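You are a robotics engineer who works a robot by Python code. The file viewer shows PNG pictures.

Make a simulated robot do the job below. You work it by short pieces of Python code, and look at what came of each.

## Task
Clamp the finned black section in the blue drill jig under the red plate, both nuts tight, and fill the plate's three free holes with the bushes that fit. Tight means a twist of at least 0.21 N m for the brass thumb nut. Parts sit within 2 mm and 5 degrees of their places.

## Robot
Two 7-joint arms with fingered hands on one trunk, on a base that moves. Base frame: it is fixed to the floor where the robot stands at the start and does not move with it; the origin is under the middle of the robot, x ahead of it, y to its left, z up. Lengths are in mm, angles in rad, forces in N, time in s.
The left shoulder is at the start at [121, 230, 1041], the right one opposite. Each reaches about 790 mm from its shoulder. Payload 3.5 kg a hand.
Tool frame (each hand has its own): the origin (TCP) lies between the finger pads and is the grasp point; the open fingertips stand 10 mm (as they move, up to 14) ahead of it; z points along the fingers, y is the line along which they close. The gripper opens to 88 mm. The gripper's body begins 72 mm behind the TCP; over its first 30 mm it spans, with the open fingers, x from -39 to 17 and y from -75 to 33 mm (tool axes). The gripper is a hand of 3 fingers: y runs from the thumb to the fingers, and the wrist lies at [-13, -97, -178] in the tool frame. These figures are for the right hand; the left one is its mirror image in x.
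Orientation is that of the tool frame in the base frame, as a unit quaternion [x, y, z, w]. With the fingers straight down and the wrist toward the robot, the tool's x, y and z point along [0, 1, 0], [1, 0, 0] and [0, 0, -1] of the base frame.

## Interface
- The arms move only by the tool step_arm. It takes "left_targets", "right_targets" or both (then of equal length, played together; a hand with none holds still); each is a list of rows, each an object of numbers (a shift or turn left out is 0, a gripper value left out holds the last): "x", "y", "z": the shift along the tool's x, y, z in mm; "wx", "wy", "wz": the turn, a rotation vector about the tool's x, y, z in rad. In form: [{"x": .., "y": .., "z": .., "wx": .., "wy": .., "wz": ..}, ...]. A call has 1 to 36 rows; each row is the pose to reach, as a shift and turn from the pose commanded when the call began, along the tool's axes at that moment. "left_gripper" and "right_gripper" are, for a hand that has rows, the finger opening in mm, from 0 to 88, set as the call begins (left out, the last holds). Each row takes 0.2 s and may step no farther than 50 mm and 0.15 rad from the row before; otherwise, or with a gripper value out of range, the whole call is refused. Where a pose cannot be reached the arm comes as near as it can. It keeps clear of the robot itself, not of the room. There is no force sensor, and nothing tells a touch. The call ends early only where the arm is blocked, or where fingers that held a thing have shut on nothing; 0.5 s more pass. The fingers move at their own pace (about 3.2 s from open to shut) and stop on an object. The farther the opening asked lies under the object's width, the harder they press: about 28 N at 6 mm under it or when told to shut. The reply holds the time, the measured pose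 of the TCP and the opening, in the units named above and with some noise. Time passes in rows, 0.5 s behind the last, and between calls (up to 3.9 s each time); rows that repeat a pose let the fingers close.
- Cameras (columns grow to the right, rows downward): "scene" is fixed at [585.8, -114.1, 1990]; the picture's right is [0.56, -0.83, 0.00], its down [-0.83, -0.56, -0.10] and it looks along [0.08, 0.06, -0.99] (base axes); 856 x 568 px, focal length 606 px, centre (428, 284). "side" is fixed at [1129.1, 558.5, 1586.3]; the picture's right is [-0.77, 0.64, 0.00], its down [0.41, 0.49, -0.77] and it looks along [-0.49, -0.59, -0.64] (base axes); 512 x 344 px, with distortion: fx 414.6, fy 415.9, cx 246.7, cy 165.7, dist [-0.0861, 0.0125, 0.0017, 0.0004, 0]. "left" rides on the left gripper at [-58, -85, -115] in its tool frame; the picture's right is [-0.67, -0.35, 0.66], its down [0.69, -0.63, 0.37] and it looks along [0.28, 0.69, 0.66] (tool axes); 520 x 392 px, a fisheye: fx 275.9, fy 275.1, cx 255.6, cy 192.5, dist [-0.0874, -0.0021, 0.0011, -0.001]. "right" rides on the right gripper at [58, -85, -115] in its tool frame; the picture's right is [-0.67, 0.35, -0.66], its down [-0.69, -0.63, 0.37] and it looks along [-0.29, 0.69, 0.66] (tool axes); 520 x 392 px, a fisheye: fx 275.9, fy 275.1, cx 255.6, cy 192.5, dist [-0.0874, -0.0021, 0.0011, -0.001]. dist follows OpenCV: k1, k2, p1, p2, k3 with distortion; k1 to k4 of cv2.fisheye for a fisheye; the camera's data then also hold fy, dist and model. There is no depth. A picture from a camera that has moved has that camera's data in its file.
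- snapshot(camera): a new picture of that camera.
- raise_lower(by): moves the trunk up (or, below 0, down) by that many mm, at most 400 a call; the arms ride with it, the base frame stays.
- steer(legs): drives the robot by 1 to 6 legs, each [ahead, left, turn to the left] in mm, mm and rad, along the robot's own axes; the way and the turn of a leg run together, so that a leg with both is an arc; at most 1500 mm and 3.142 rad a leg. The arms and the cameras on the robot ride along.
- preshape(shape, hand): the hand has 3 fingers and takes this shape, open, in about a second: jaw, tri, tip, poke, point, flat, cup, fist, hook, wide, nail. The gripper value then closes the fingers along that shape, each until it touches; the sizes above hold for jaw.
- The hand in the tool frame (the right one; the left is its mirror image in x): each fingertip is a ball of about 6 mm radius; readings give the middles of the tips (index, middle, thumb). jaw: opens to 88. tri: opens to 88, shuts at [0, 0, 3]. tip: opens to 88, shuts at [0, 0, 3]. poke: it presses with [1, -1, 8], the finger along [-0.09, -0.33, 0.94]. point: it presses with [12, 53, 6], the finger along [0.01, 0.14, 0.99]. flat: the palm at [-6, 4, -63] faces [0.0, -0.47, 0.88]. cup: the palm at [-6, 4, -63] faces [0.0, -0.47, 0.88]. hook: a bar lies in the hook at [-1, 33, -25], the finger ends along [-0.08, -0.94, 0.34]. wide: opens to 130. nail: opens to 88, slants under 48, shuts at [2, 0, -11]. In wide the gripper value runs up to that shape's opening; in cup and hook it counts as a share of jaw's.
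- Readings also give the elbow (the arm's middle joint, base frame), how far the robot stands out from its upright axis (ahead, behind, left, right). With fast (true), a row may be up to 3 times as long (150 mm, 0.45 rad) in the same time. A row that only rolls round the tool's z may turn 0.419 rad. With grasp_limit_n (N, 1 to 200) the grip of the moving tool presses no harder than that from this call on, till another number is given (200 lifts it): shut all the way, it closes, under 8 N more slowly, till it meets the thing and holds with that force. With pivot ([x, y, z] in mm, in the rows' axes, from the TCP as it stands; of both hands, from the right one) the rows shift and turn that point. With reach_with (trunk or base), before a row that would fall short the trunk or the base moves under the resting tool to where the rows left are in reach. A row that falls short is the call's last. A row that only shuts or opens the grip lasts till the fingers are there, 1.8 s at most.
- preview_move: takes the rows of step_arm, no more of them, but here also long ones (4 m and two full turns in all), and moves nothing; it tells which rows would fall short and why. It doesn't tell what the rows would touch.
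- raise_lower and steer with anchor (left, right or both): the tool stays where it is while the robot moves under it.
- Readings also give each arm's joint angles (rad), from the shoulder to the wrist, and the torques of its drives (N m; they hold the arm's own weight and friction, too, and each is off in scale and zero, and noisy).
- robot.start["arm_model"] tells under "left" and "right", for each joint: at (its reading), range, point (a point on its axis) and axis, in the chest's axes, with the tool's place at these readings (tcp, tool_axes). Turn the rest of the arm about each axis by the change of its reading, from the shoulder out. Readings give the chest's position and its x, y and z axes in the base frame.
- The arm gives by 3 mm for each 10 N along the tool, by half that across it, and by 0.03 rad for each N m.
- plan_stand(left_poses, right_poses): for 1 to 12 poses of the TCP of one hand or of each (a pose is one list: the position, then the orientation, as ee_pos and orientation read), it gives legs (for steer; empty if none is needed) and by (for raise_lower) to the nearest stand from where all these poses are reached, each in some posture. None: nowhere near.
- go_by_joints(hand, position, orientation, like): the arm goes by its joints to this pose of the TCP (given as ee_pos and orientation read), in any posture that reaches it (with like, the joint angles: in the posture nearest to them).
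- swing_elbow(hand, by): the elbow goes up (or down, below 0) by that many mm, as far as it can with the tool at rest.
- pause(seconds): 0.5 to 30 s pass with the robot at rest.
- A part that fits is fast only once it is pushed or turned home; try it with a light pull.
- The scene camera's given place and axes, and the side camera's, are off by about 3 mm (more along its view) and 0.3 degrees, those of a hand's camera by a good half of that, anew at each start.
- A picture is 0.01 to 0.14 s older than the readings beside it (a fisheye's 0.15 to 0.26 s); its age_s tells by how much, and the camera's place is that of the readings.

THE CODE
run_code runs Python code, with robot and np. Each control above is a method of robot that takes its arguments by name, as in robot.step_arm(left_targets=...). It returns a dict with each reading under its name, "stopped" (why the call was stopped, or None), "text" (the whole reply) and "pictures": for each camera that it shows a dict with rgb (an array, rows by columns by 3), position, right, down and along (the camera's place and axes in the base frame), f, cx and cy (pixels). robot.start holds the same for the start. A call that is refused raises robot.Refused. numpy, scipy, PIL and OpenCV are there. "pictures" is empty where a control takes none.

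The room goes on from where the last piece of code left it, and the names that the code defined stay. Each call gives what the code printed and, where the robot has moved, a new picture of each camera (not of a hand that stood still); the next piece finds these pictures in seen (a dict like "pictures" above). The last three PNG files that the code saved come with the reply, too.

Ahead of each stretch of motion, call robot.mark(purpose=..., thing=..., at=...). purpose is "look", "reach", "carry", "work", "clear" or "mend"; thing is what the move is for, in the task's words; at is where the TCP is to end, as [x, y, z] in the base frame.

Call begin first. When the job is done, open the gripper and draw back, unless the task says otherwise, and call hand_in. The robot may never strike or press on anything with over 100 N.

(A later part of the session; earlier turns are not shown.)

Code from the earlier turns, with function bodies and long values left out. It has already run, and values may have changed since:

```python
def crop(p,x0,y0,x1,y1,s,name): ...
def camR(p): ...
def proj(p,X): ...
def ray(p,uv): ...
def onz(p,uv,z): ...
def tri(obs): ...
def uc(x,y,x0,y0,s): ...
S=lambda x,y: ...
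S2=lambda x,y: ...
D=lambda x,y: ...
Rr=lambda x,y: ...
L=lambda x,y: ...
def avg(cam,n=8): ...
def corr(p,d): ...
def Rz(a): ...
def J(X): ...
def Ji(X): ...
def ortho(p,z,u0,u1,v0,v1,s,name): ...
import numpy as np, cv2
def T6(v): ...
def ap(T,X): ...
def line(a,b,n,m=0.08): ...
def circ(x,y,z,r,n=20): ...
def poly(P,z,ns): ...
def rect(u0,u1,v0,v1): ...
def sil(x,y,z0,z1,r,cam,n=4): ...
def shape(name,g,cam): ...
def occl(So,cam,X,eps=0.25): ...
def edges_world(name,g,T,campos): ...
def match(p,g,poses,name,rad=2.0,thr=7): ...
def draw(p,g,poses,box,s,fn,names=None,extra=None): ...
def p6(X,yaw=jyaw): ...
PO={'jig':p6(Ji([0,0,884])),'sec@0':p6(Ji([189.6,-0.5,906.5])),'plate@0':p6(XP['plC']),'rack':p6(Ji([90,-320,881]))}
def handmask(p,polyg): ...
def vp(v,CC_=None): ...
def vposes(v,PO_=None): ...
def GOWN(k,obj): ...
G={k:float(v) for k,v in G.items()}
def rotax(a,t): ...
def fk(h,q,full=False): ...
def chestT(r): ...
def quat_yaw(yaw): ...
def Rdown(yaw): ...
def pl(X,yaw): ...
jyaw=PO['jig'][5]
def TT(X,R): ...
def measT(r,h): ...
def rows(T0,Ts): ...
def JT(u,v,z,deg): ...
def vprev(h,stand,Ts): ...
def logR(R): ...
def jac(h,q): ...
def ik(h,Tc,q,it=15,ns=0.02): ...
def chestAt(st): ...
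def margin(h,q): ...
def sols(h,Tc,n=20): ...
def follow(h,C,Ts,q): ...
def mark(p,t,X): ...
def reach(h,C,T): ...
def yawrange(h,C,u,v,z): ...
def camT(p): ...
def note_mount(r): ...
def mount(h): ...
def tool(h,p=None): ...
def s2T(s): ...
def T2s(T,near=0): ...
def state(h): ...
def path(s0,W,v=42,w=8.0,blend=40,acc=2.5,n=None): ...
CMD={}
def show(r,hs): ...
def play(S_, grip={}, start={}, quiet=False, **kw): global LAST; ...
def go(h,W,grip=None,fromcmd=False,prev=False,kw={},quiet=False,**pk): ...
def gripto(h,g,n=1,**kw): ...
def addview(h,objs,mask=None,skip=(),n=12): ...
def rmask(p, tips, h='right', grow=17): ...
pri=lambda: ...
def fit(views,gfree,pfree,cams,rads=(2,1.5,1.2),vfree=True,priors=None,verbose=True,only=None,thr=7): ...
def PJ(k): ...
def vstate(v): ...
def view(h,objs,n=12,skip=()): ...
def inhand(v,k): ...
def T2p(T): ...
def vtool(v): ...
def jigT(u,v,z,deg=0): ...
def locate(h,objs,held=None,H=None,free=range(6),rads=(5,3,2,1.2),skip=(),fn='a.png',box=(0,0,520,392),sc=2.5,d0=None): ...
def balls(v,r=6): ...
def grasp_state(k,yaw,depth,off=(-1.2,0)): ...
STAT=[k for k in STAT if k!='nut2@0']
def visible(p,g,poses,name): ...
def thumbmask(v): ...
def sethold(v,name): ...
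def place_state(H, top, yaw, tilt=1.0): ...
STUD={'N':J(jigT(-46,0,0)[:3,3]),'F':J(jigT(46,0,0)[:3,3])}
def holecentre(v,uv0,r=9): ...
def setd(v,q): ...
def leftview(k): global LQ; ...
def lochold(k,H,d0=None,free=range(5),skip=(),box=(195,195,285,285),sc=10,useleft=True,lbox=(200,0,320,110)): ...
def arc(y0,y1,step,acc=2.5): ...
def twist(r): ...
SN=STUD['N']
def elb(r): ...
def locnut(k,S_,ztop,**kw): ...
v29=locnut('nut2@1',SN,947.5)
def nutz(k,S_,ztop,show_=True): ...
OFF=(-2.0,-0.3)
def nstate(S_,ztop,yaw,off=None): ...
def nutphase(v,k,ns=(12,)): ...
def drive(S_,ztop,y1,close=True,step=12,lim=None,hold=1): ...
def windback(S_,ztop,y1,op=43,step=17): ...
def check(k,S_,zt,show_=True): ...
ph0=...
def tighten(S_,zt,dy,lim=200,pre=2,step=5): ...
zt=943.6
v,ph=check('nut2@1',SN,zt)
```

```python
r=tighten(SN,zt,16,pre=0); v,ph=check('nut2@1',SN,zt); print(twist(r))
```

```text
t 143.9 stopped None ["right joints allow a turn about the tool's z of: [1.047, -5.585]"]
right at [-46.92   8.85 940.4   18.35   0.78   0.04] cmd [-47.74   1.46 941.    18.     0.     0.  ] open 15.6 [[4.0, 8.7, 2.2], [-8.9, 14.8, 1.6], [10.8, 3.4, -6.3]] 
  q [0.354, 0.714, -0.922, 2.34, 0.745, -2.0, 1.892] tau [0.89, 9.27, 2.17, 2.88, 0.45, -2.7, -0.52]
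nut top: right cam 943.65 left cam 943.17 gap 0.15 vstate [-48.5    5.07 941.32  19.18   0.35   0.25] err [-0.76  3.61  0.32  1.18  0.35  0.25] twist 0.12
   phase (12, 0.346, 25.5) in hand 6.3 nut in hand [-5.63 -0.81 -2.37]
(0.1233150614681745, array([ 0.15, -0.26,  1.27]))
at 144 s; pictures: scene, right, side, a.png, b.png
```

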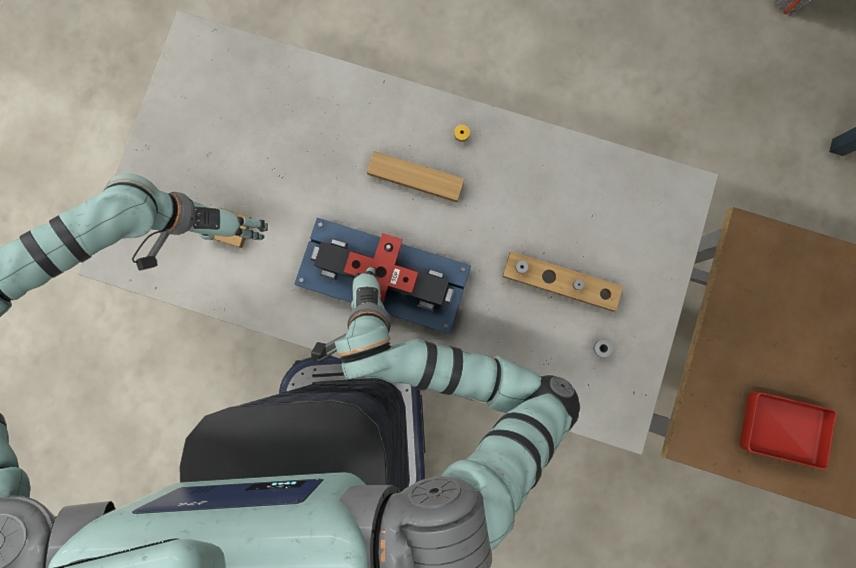

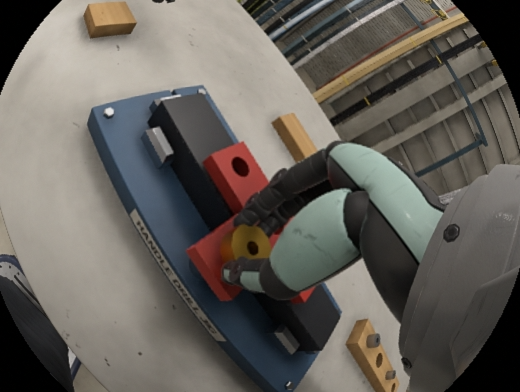

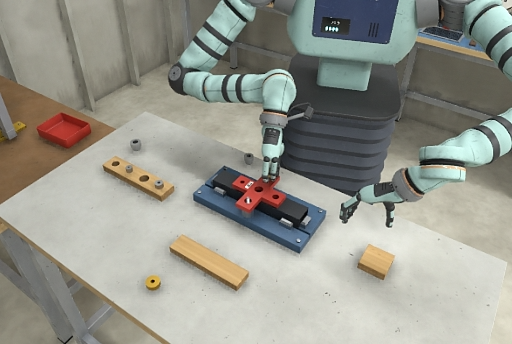

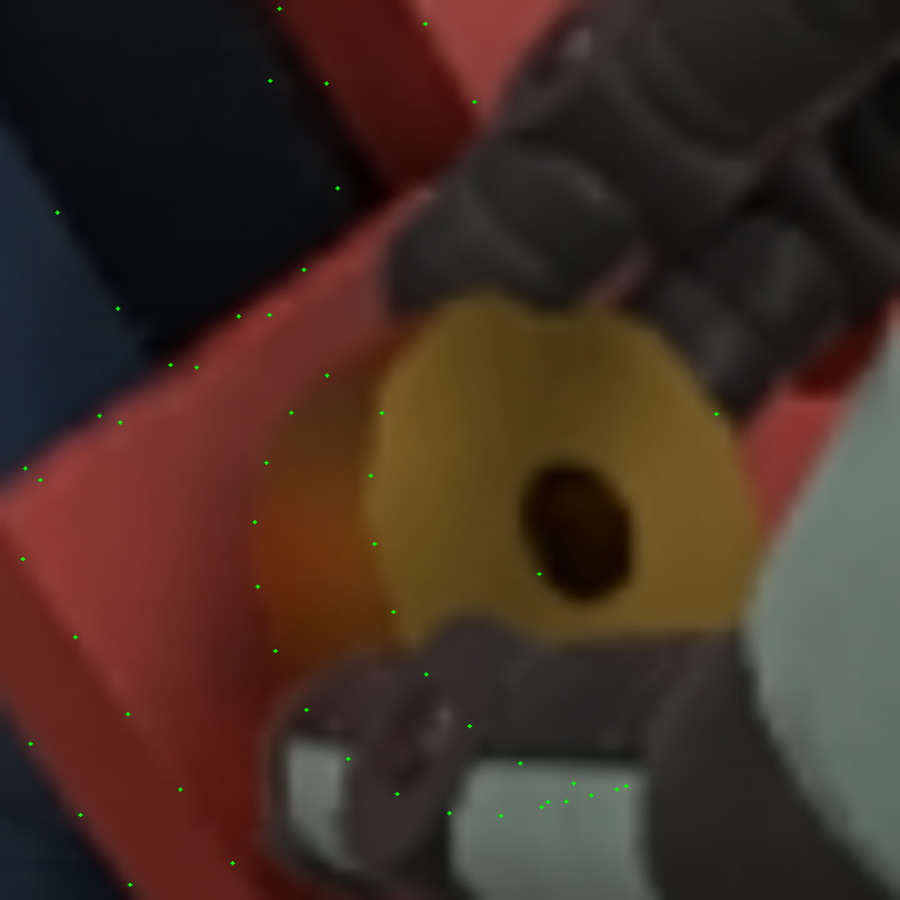

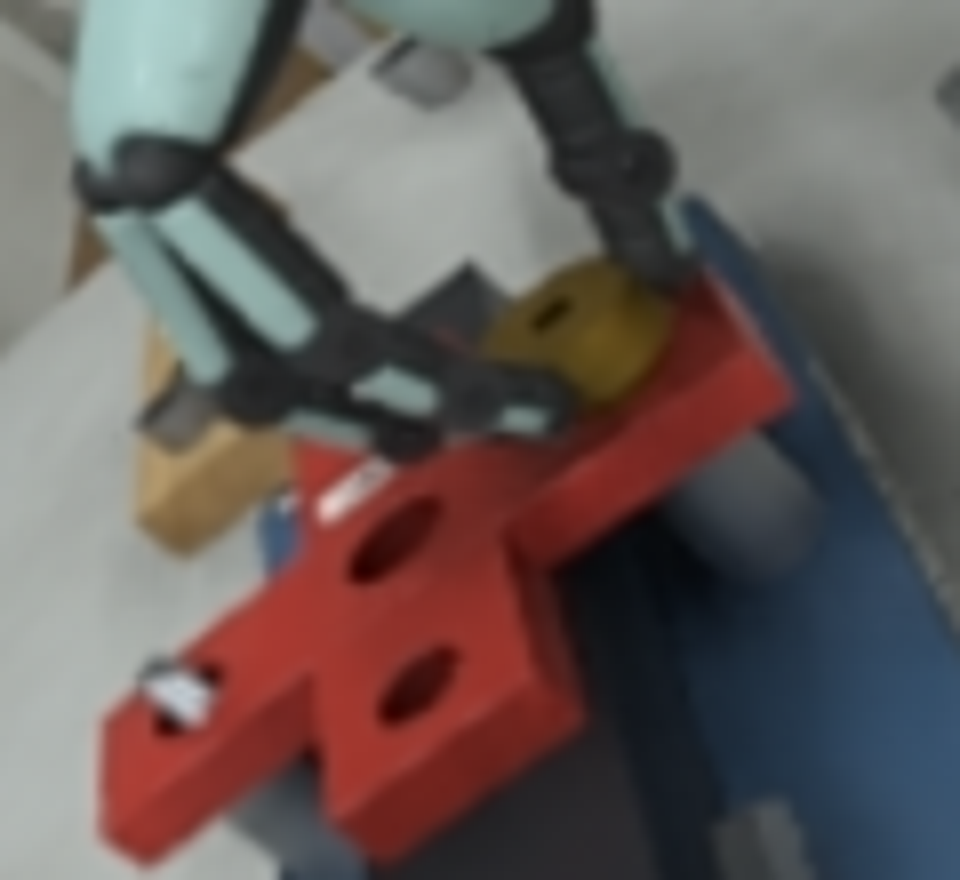

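```python
mark('clear','brass thumb nut',Ji(SN+[0,0,90]))
s0=CMD['right']; ss=[s0+[-1,4,2,0,0,0],s0+[-1.5,6,6,0,0,0],s0+[-1.5,6,13,0,0,0],s0+[0,5,24,0,0,0],s0+[4,3,36,0,0,0]]
play({'right':ss},{'right':46},{'right':s0})
v,ph=check('nut2@1',SN,zt)
```

```text
t 145.3 stopped None ["right joints allow a turn about the tool's z of: [0.873, -5.76]"]
right at [-44.     3.39 977.42  18.     0.46   0.18] cmd [-43.74   4.46 977.    18.     0.     0.  ] open 46.5 [[5.0, 28.8, 3.9], [-8.6, 28.2, 3.2], [0.0, -30.0, 2.1]] 
  q [0.368, 0.672, -0.815, 2.412, 0.92, -2.199, 1.929] tau [6.69, 2.99, 3.1, 2.82, -0.38, 0.02, 0.02]
nut top: right cam 943.89 left cam 943.31 gap 0.38 vstate [-45.45   4.15 972.53  17.92   0.45   0.37] err [-1.72 -0.31 -4.47 -0.08  0.45  0.37] twist -0.05
   phase (12, 0.217, 24.5) in hand 6.6 nut in hand [-4.13 -3.19 28.62]
at 145 s; pictures: scene, right, left, side, a.png, b.png
```

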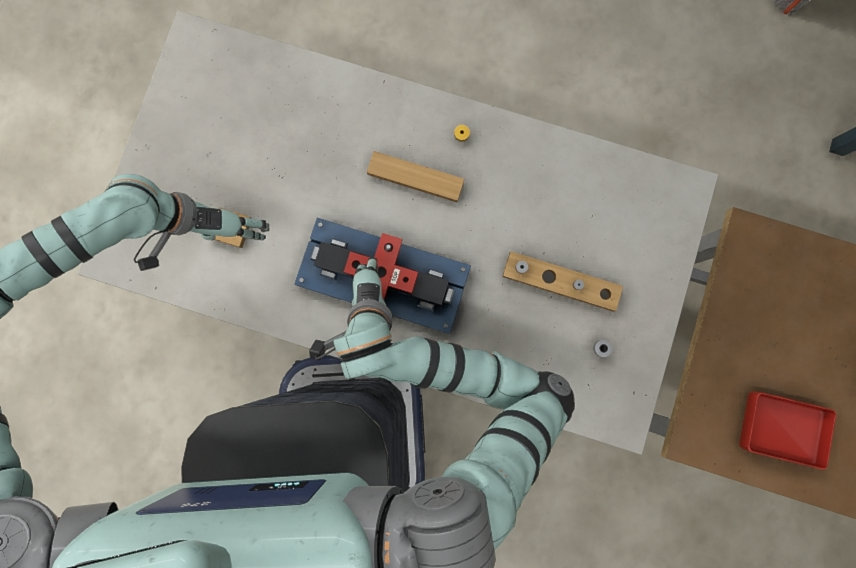

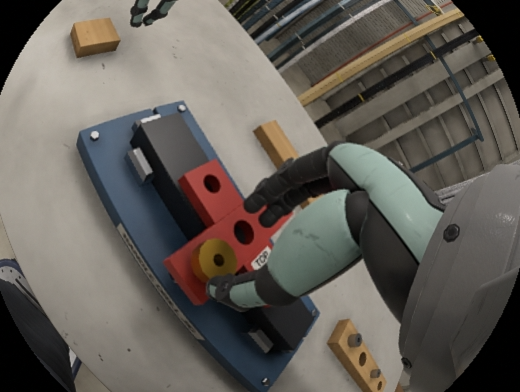

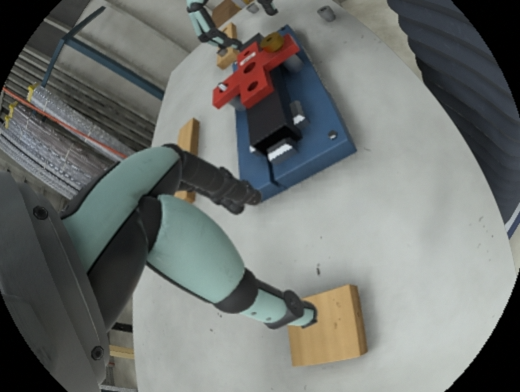

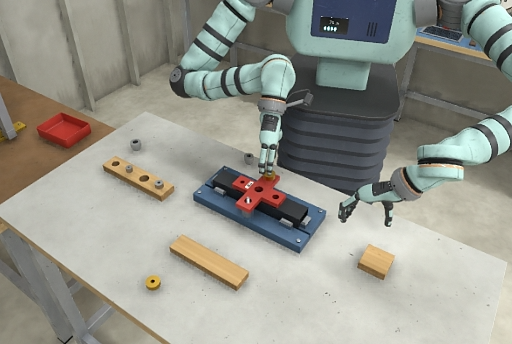

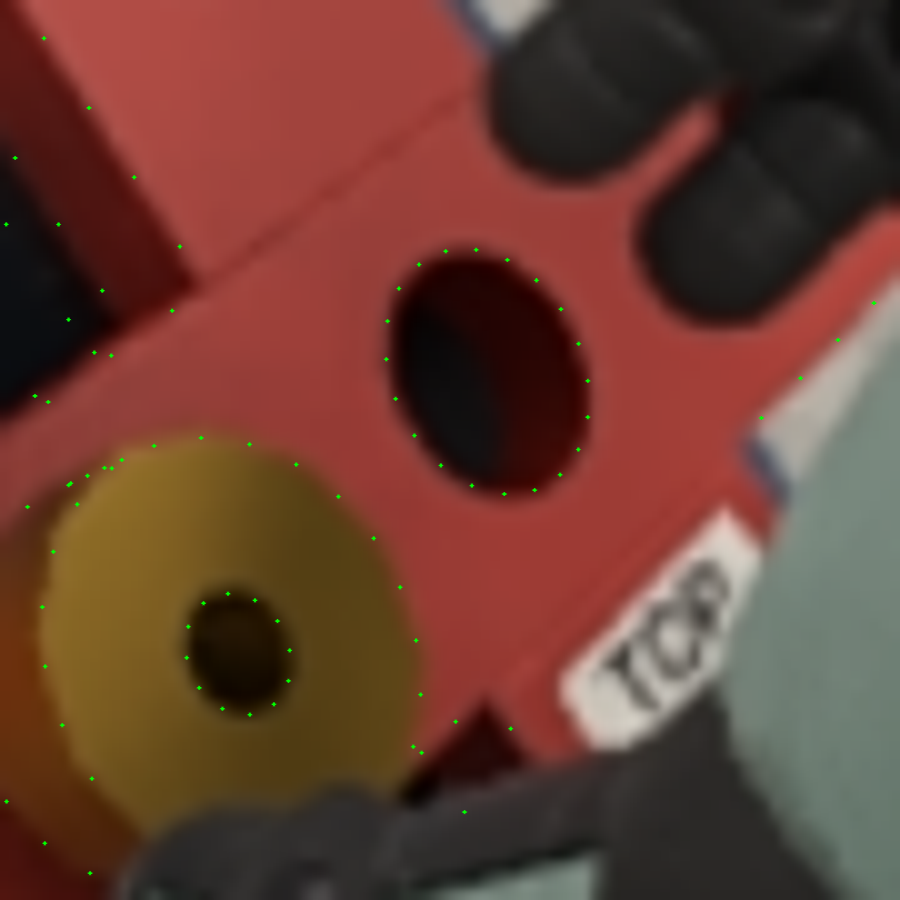

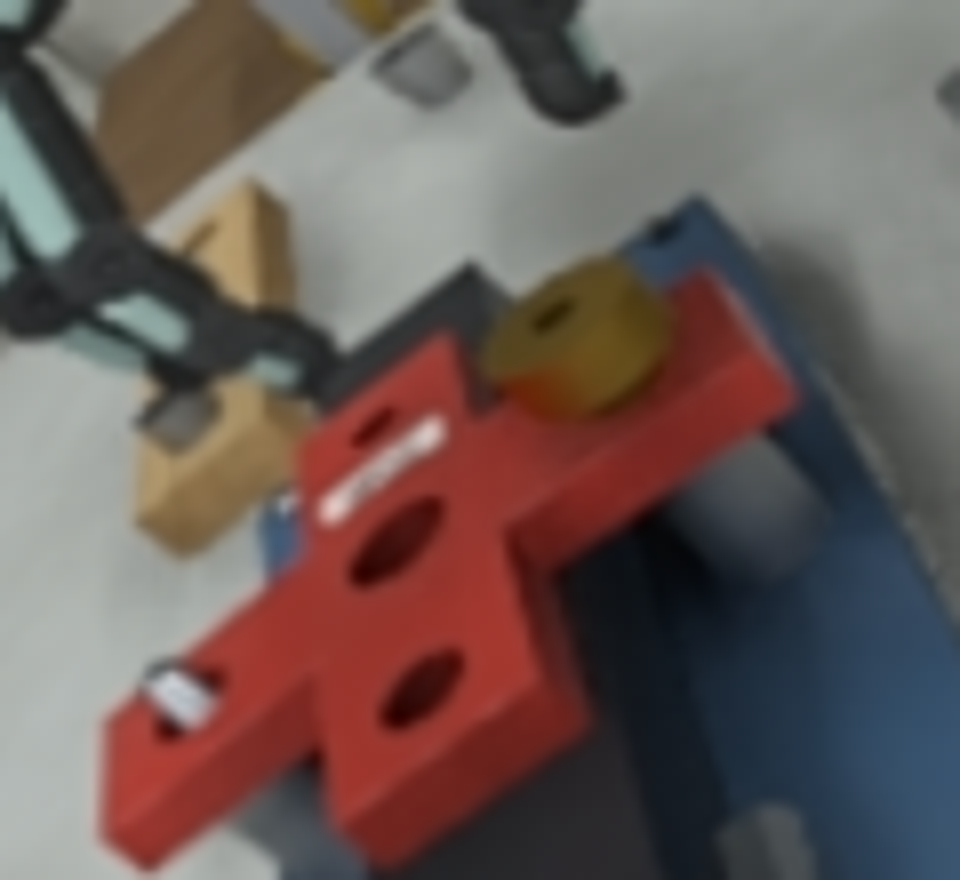

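```python
PO['nut2@2']=p6(Ji([*SN[:2],943.6])); STAT.append('nut2@2')
def go(h,W,grip=None,fromcmd=True,prev=False,kw={},quiet=False,hold=0,**pk):
    s0=CMD[h] if fromcmd else state(h); ss=path(s0,W,**pk); ss=np.array(list(ss)+[ss[-1]]*hold)
    if prev:
        t=robot.preview_move(**{h+'_targets':rows(s2T(s0),[s2T(s) for s in ss[np.unique(np.linspace(0,len(ss)-1,min(36,len(ss))).astype(int))]])})['text']; print(len(ss),t); return t.startswith('every')
    return play({h:ss},{h:grip},{h:s0},quiet=quiet,**kw)
UP=lambda z:np.array([0,0,z,0,0,0.])
SF=STUD['F']
gs=grasp_state('nut1@0',14,2.6,OFF); print(gs)
W=[gs+[-25,5,95,0,0,0],gs+UP(25),gs+UP(1.5)]
ok=go('right',W+[gs+UP(30),(270,-52,985,25),(SF[0],SF[1],985,265),(*SF[:2],945,265),(*SF[:2],945,10)],prev=True)
if ok:
    mark('reach','brass thumb nut',Ji(gs[:3]))
    go('right',W,grip=45,hold=1,blend=45)
    v=view('right',STAT); sethold(v,'nut1'); fit([v],[],{},[],rads=(6,4,2,1.2)); print(vstate(v),inhand(v,'nut1@0')[:3,3])
    draw(vp(v),G,vposes(v),(150,150,330,330),6,'a.png',extra=balls(v))
```

```text
[303.08 -56.95 874.87  14.     0.     0.  ]
76 every row is in reach
right fingertips at the last pose, as now bent (base frame): [[715.0, 60.0, 939.0], [721.0, 47.0, 940.0], [664.0, 29.0, 941.0]]
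t 148.8 stopped None ["right joints allow a turn about the tool's z of: [0.873, -0.349]"]
right at [305.1  -56.73 874.05  13.88   0.19   0.17] cmd [303.08 -56.95 876.37  14.     0.     0.  ] open 45.6 [[5.0, 28.8, 3.9], [-8.2, 28.3, 1.9], [0.0, -30.0, 2.1]] 
  q [0.84, 0.576, -0.698, 0.787, 0.908, -0.866, 0.703] tau [12.82, 6.56, 3.31, 2.44, -0.15, 0.24, 0.07]
n 38 mad px 0.159 [0.16]
 d right [-0.36  0.85  0.41  1.87  2.13 -0.37] in J [-0.26 -0.54 -0.82]
[304.51 -57.31 872.95  13.84   0.21   0.32] [-1.29 -1.61 -4.52]
at 149 s; pictures: scene, right, side, a.png
```

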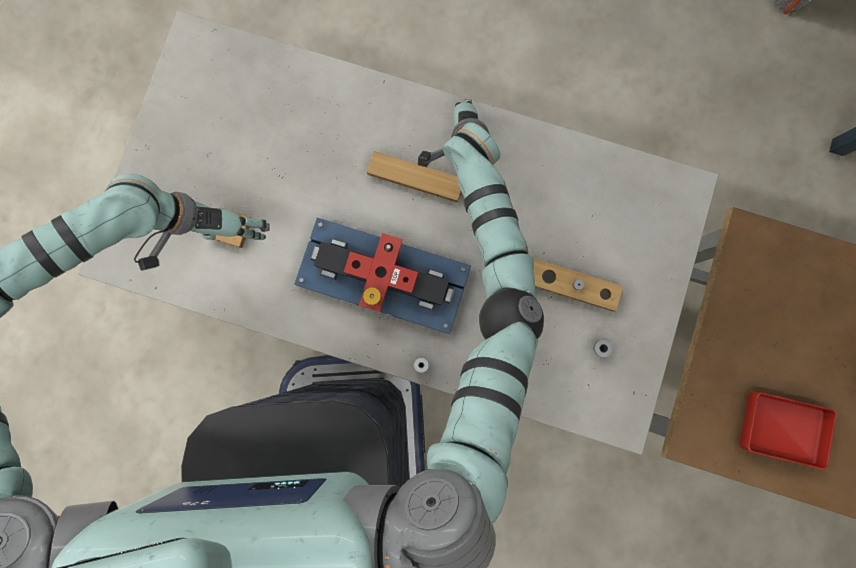

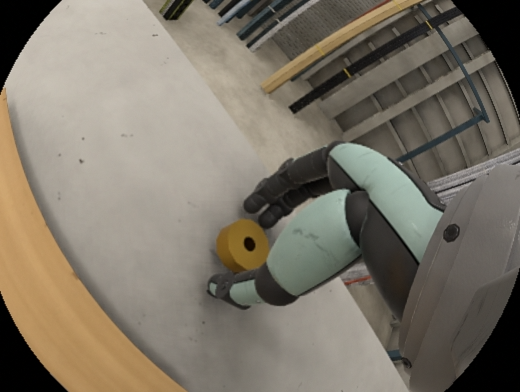

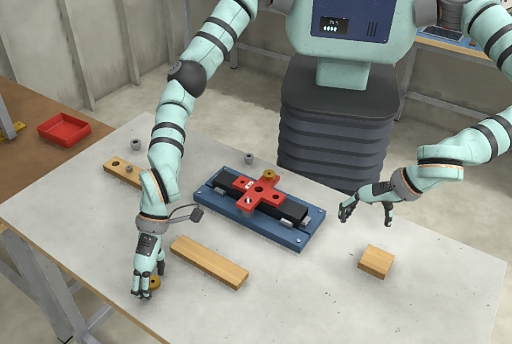

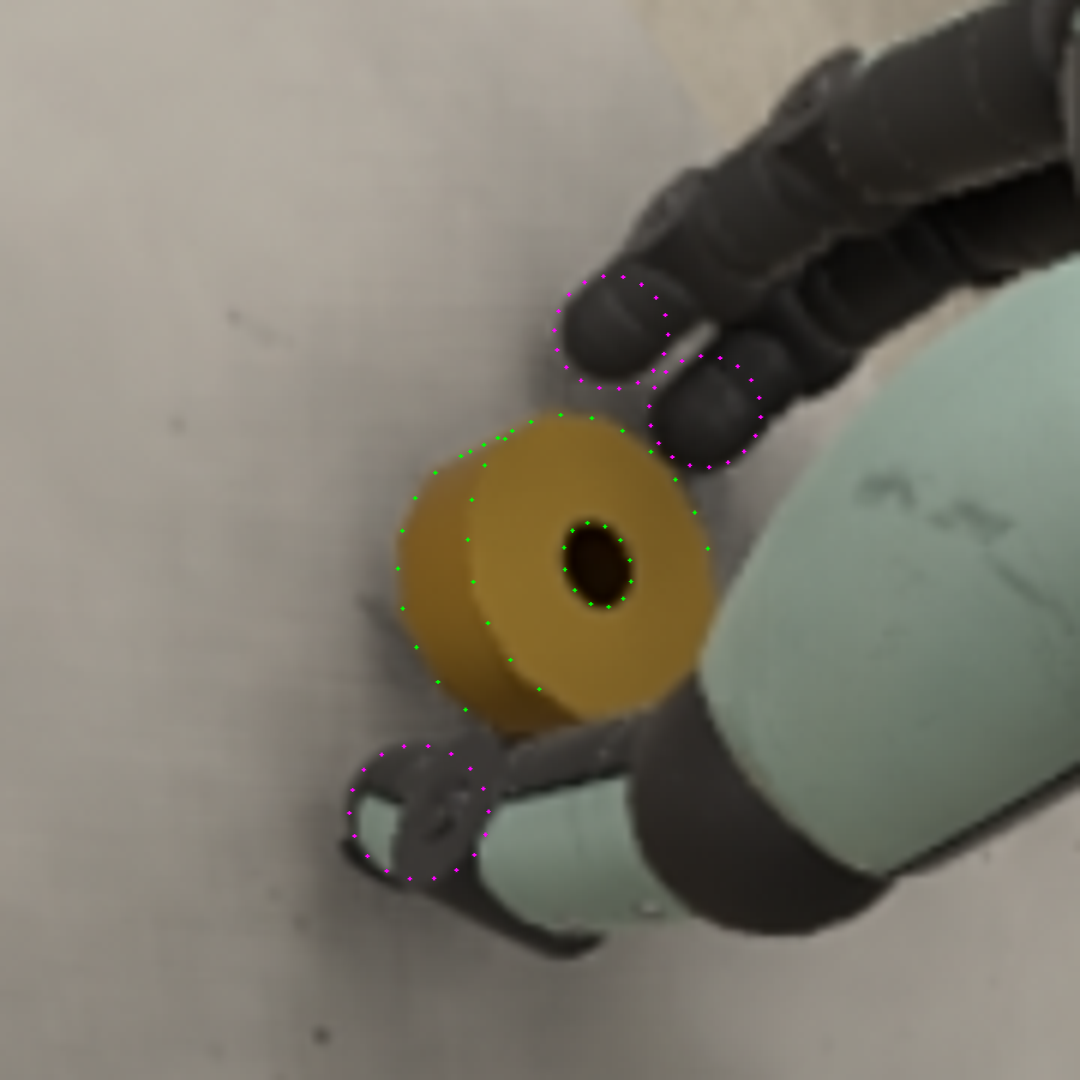

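```python
CMD['right']=0.75*vstate(v)+0.25*CMD['right']
play({'right':[gs]*5},{'right':0},{'right':CMD['right']},grasp_limit_n=10)
STAT=[k for k in STAT if k!='nut1@0']
def inhandonly(k,H,free=range(5),box=(195,195,285,285)):
    v=view('right',[k]); sethold(v,k.split('@')[0]); PO[k]=T2p(vtool(v)@H); p=vp(v)
    uv=holecentre(v,proj(p,PO[k][:3])[0]); PO[k][:3]=onz(p,uv,PO[k][2])
    fit([v],[],{k:free},[],rads=(2,1.5,1.2),vfree=False,thr=4,verbose=False); Hn=inhand(v,k)
    print('inhand',Hn[:3,3],np.degrees(Hn[:2,2])); draw(vp(v),G,vposes(v),box,10,'a.png'); return Hn
H=inhandonly('nut1@1',TT([-1.5,-.5,-2.6],np.diag([1,-1,-1.])))
```

```text
t 150.2 stopped None ["right joints allow a turn about the tool's z of: [0.873, -0.349]"]
right at [302.24 -57.33 874.04  13.88   0.07   0.04] cmd [303.08 -56.95 874.87  14.     0.     0.  ] open 22.2 [[5.5, 13.9, 3.3], [-9.5, 16.4, 3.3], [-0.4, -19.0, 3.0]] 
  q [0.833, 0.583, -0.696, 0.81, 0.904, -0.88, 0.719] tau [13.16, 5.88, 3.55, 2.11, -0.1, 0.4, 0.01]
inhand [-3.06 -2.69 -2.27] [ 1.92 -0.26]
at 150 s; pictures: scene, right, side, a.png
```

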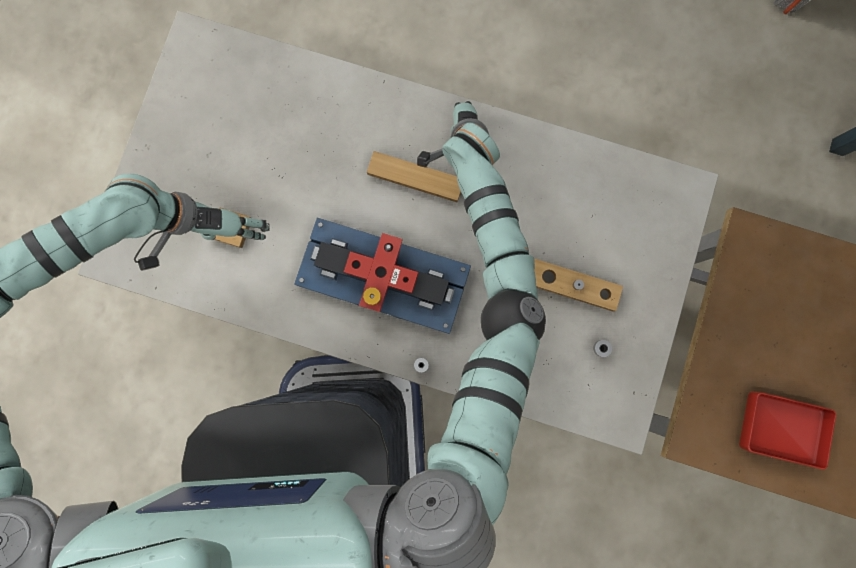

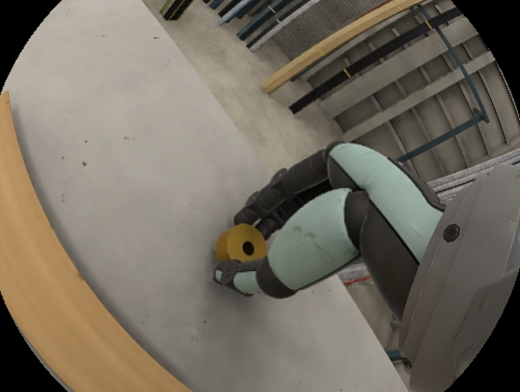

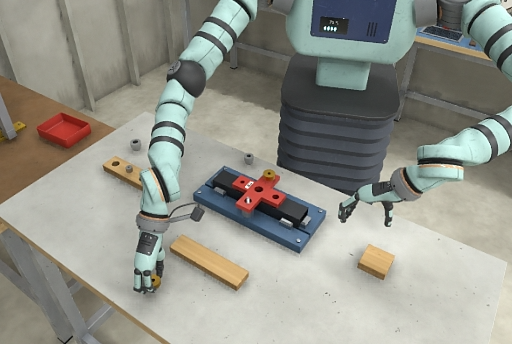

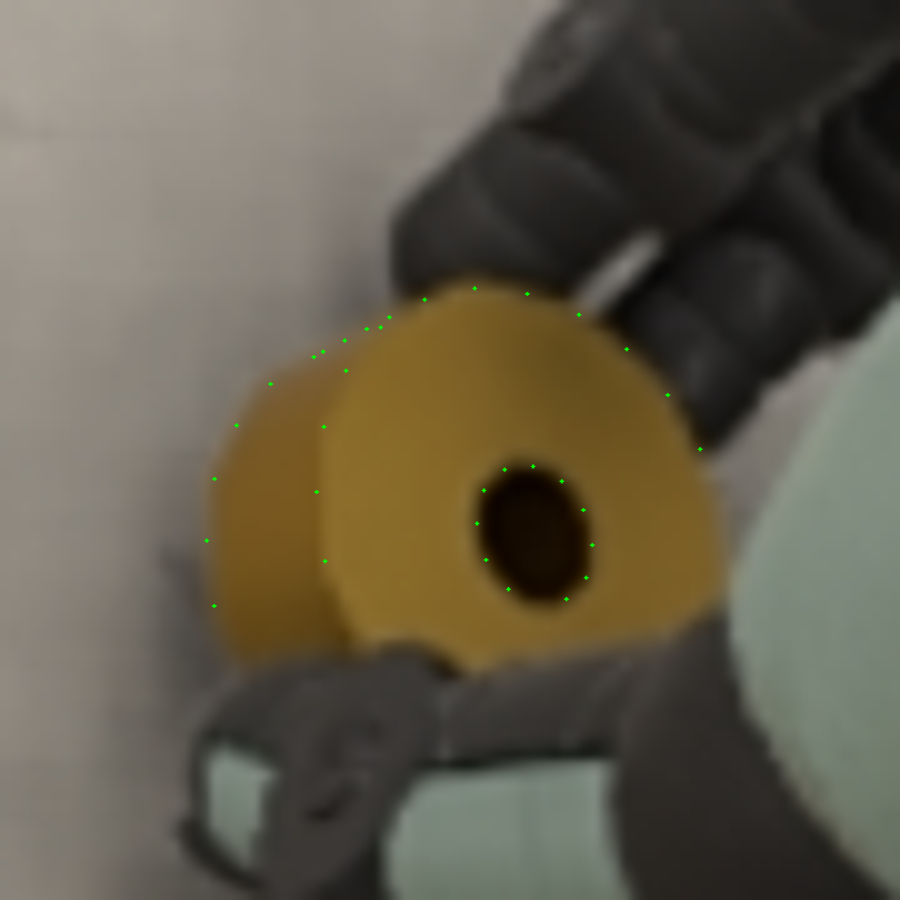

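```python
s=place_state(H,SF+[0,0,75],228,0.5)
W=[gs+UP(35),(262,-50,980,25),(125,-15,988,120),s+[5,0,26,-12,0,0],s]
mark('carry','brass thumb nut',Ji(SF+[0,0,62]))
if go('right',W,prev=True,w=8.3,blend=30,hold=1):
    go('right',W,w=8.3,blend=30,hold=1)
    v=lochold('nut1@1',H,lbox=(170,20,290,130)); print(SF)
```

```text
30 every row is in reach
right fingertips at the last pose, as now bent (base frame): [[690.0, 23.0, 955.0], [676.0, 28.0, 954.0], [700.0, 55.0, 956.0]]
t 156.8 stopped None ["right joints allow a turn about the tool's z of: [4.363, -1.745]"]
right at [ 44.57  -5.37 960.78 227.96  -0.45  -0.67] cmd [ 45.1   -4.67 957.94 228.    -0.55  -0.8 ] open 19.8 [[4.4, 13.1, 4.0], [-10.0, 15.9, 3.6], [-0.4, -19.0, 3.0]] 
  q [1.187, 0.628, -1.332, 1.361, 2.583, -2.449, -1.672] tau [13.65, 3.76, 5.13, 0.79, 0.14, 0.03, 0.04]
n 717 mad px 0.189 [0.11, 0.2]
nut1@1 [ 40.76  -1.33 962.03 -42.23   0.97  -0.24] sd [0.12 0.13 0.13 0.63 0.58]
 d right [ 0.37 -0.13  1.9   2.46 -0.56 -2.49] in J [-1.54 -0.68 -0.98]
 d left [ 0.57 -0.87 -1.61 -3.21  0.58  0.61] in J [-1.61  0.22  1.02]
vstate [ 43.04  -5.7  959.72 227.76  -0.45  -0.72] cmd [ 45.1   -4.67 957.94 228.    -0.55  -0.8 ] inhand [-4.6  -1.71 -2.36] [1.3  0.73]
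[ 44.59  -0.6  885.17]
at 157 s; pictures: scene, right, side, a.png, b.png
```

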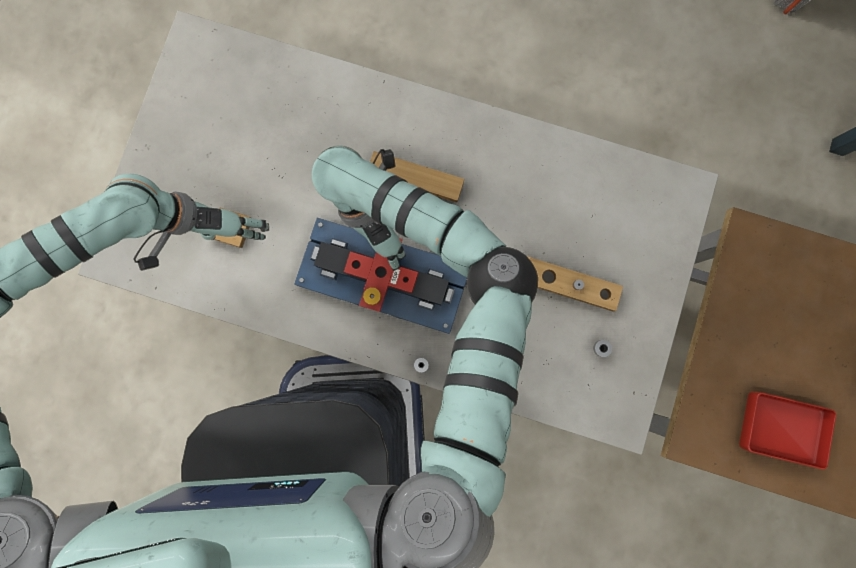

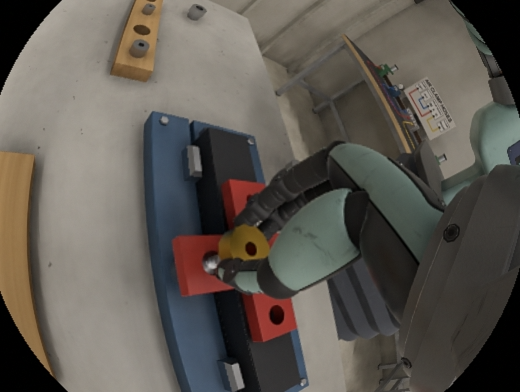

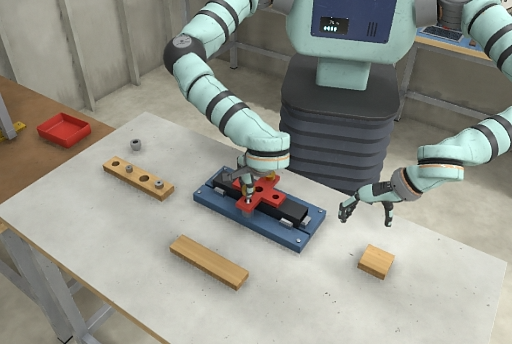

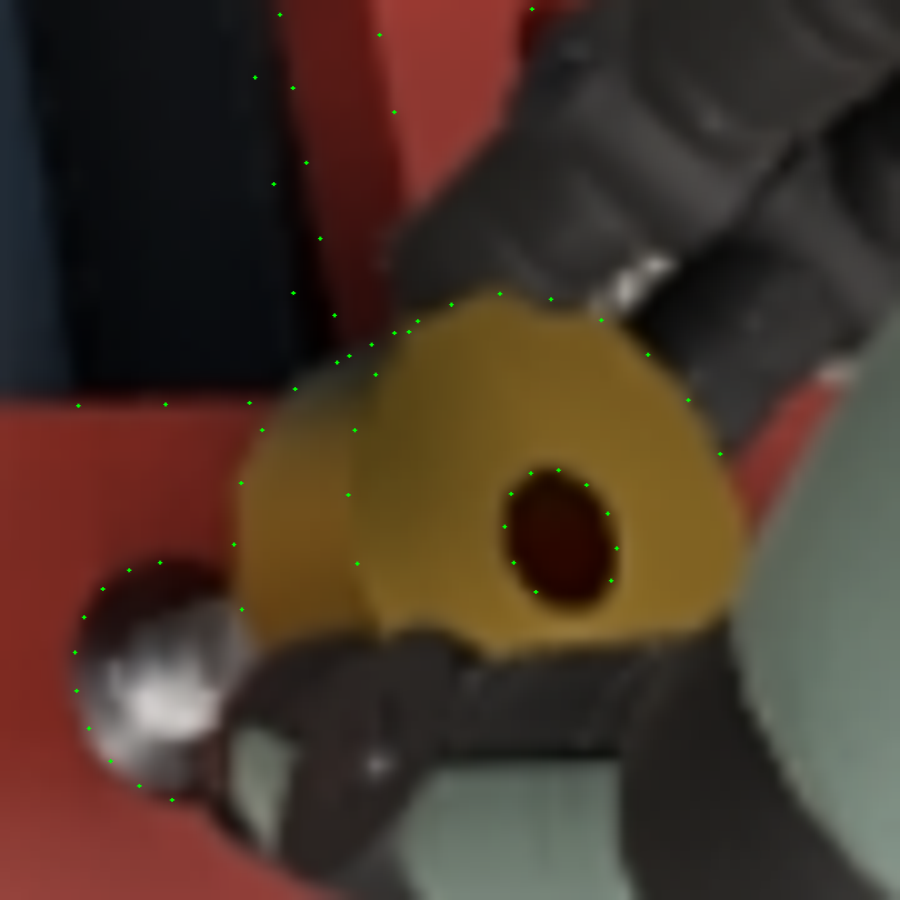

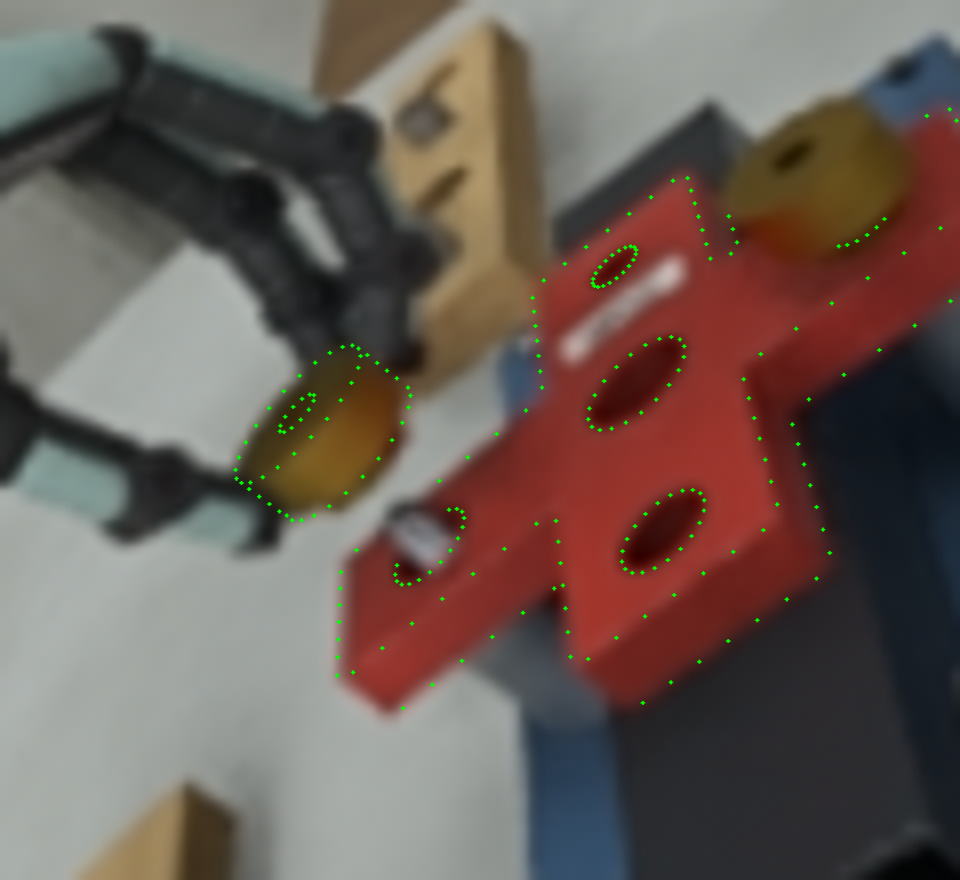

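```python
H=inhand(v,'nut1@1'); e=SF[:2]-PJ('nut1@1')[:2]; s0=CMD['right']; s=s0+np.r_[0.75*e,-5.5,0,0,0]
play({'right':[s+UP(2),s,s]},{},{'right':s0})
v=lochold('nut1@1',H,lbox=(170,20,290,130)); print(SF)
```

```text
t 158.3 stopped None ["right joints allow a turn about the tool's z of: [4.887, -1.571]"]
right at [ 47.11  -5.95 952.77 228.36  -0.47  -0.69] cmd [ 47.98  -4.13 952.44 228.    -0.55  -0.8 ] open 19.8 [[4.4, 13.1, 4.0], [-10.0, 15.9, 3.6], [-0.4, -19.0, 3.0]] 
  q [1.173, 0.613, -1.325, 1.332, 2.56, -2.452, -1.696] tau [13.54, 4.61, 5.15, 0.76, 0.13, 0.02, 0.06]
n 673 mad px 0.189 [0.16, 0.2]
nut1@1 [ 44.36  -0.61 954.79 -41.79   0.7   -0.59] sd [0.12 0.14 0.13 0.66 0.56]
 d right [ 0.24  0.89  0.43  1.25 -0.94 -2.13] in J [-0.54  0.73 -0.47]
 d left [ 0.74 -0.66 -1.36 -3.86  1.14  0.36] in J [-1.52  0.28  0.66]
vstate [ 46.51  -5.03 952.31 228.22  -0.5   -0.69] cmd [ 47.98  -4.13 952.44 228.    -0.55  -0.8 ] inhand [-4.52 -1.87 -2.55] [0.88 0.83]
[ 44.59  -0.6  885.17]
at 158 s; pictures: scene, right, side, a.png, b.png
```

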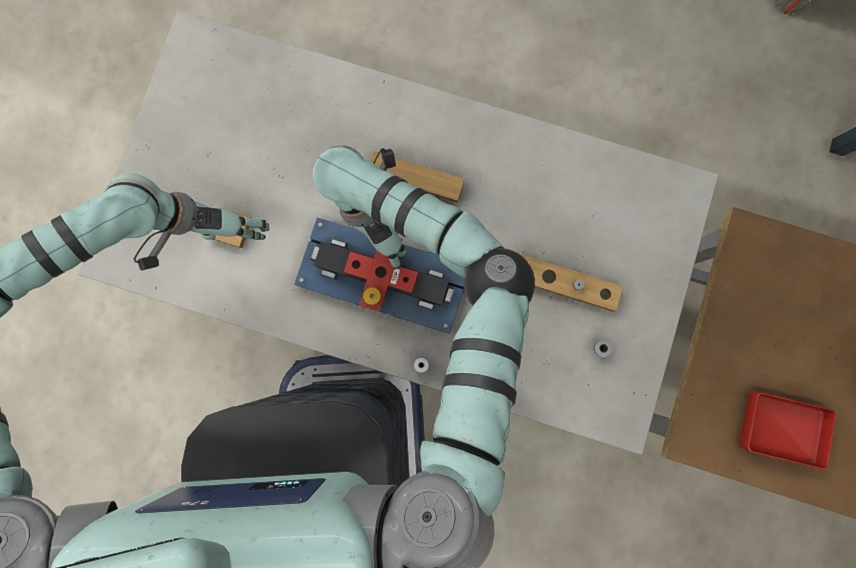

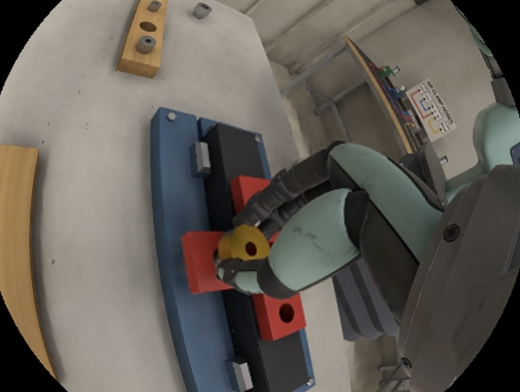

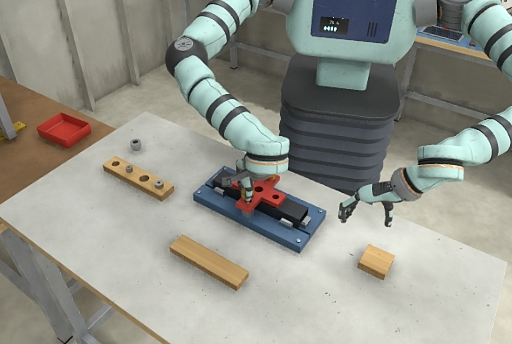

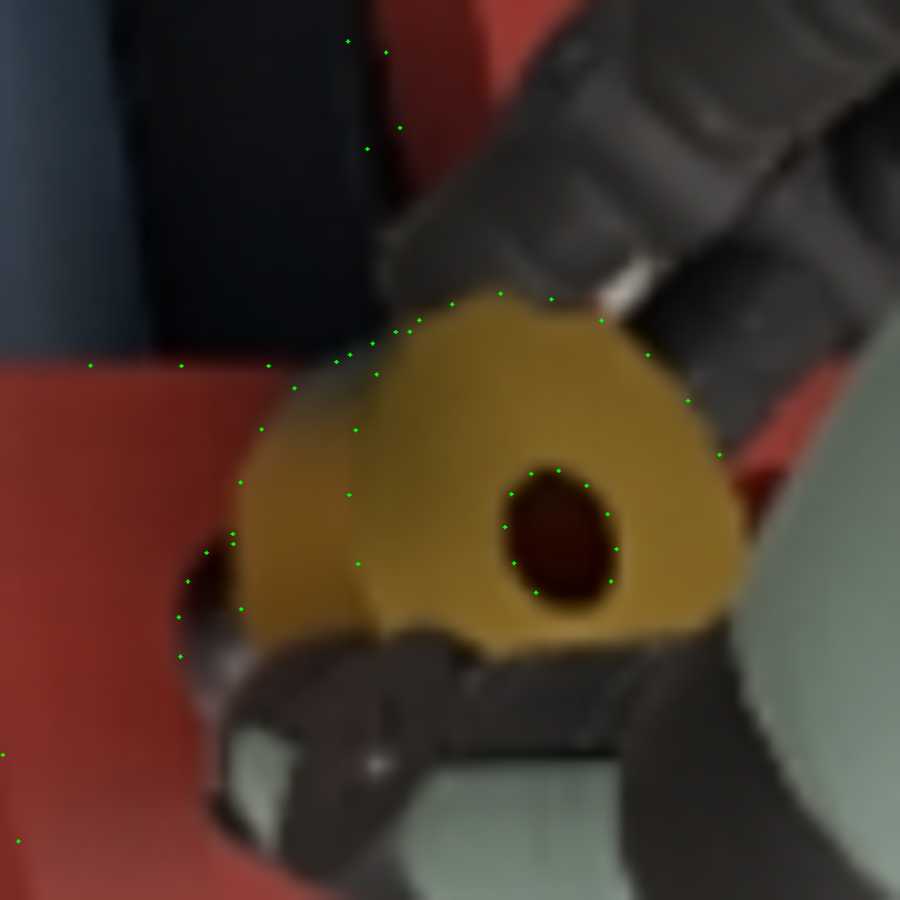

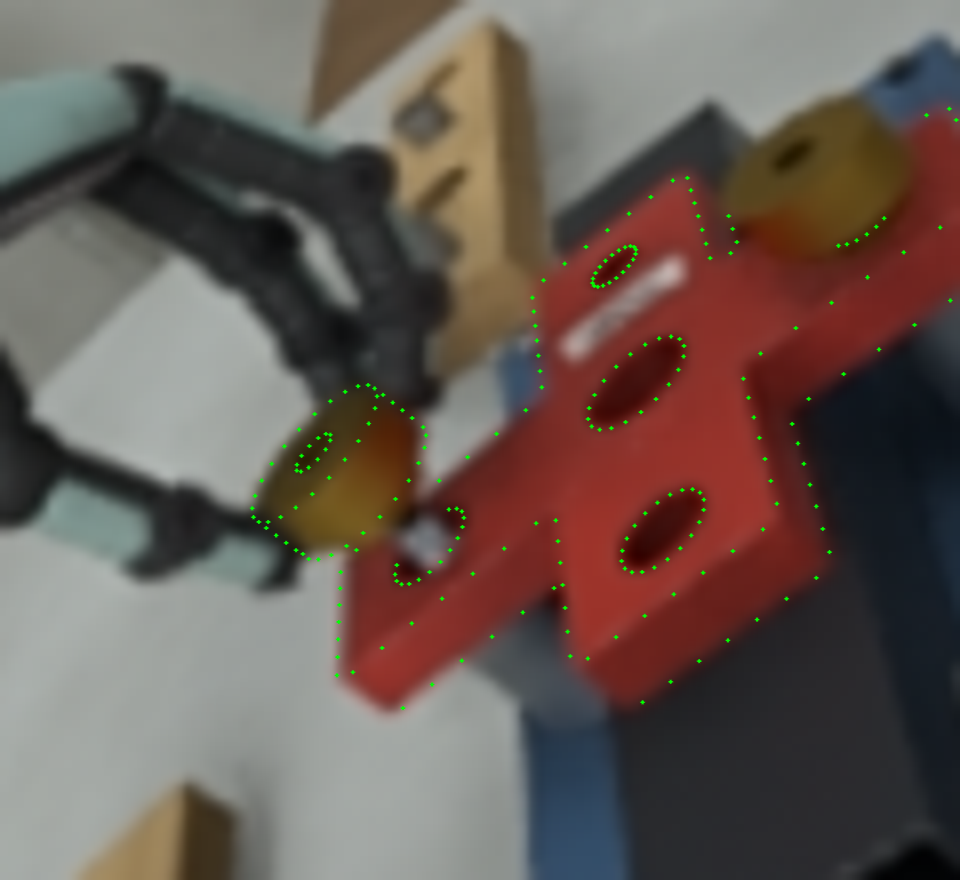

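```python
H=inhand(v,'nut1@1'); s0=CMD['right']; s=s0+UP(-7)
play({'right':[s0+UP(-2),s0+UP(-4.5),s,s]},{},{'right':s0})
v=lochold('nut1@1',H,lbox=(170,20,290,130)); print(SF)
```

```text
t 159.1 stopped None ["right joints allow a turn about the tool's z of: [4.887, -1.571]"]
right at [ 46.53  -5.86 946.14 228.36  -0.46  -0.7 ] cmd [ 47.98  -4.13 945.44 228.    -0.55  -0.8 ] open 19.6 [[4.4, 13.1, 4.0], [-10.0, 15.9, 3.6], [-0.4, -19.0, 3.0]] 
  q [1.159, 0.599, -1.319, 1.312, 2.538, -2.45, -1.709] tau [12.15, 4.13, 4.94, 0.61, 0.09, 0.12, -0.01]
n 650 mad px 0.195 [0.17, 0.21]
nut1@1 [ 44.13  -0.38 949.07 -41.78   0.15  -0.24] sd [0.13 0.14 0.14 0.65 0.66]
 d right [ 0.45  0.62 -1.21  0.49 -2.19 -1.58] in J [0.41 1.07 0.87]
 d left [ 0.71 -0.56 -1.29 -3.96  1.    0.5 ] in J [-1.42  0.32  0.6 ]
vstate [ 46.73  -4.68 947.17 228.23  -0.52  -0.62] cmd [ 47.98  -4.13 945.44 228.    -0.55  -0.8 ] inhand [-4.78 -1.48 -1.96] [0.73 0.24]
[ 44.59  -0.6  885.17]
at 159 s; pictures: scene, right, side, a.png, b.png
```

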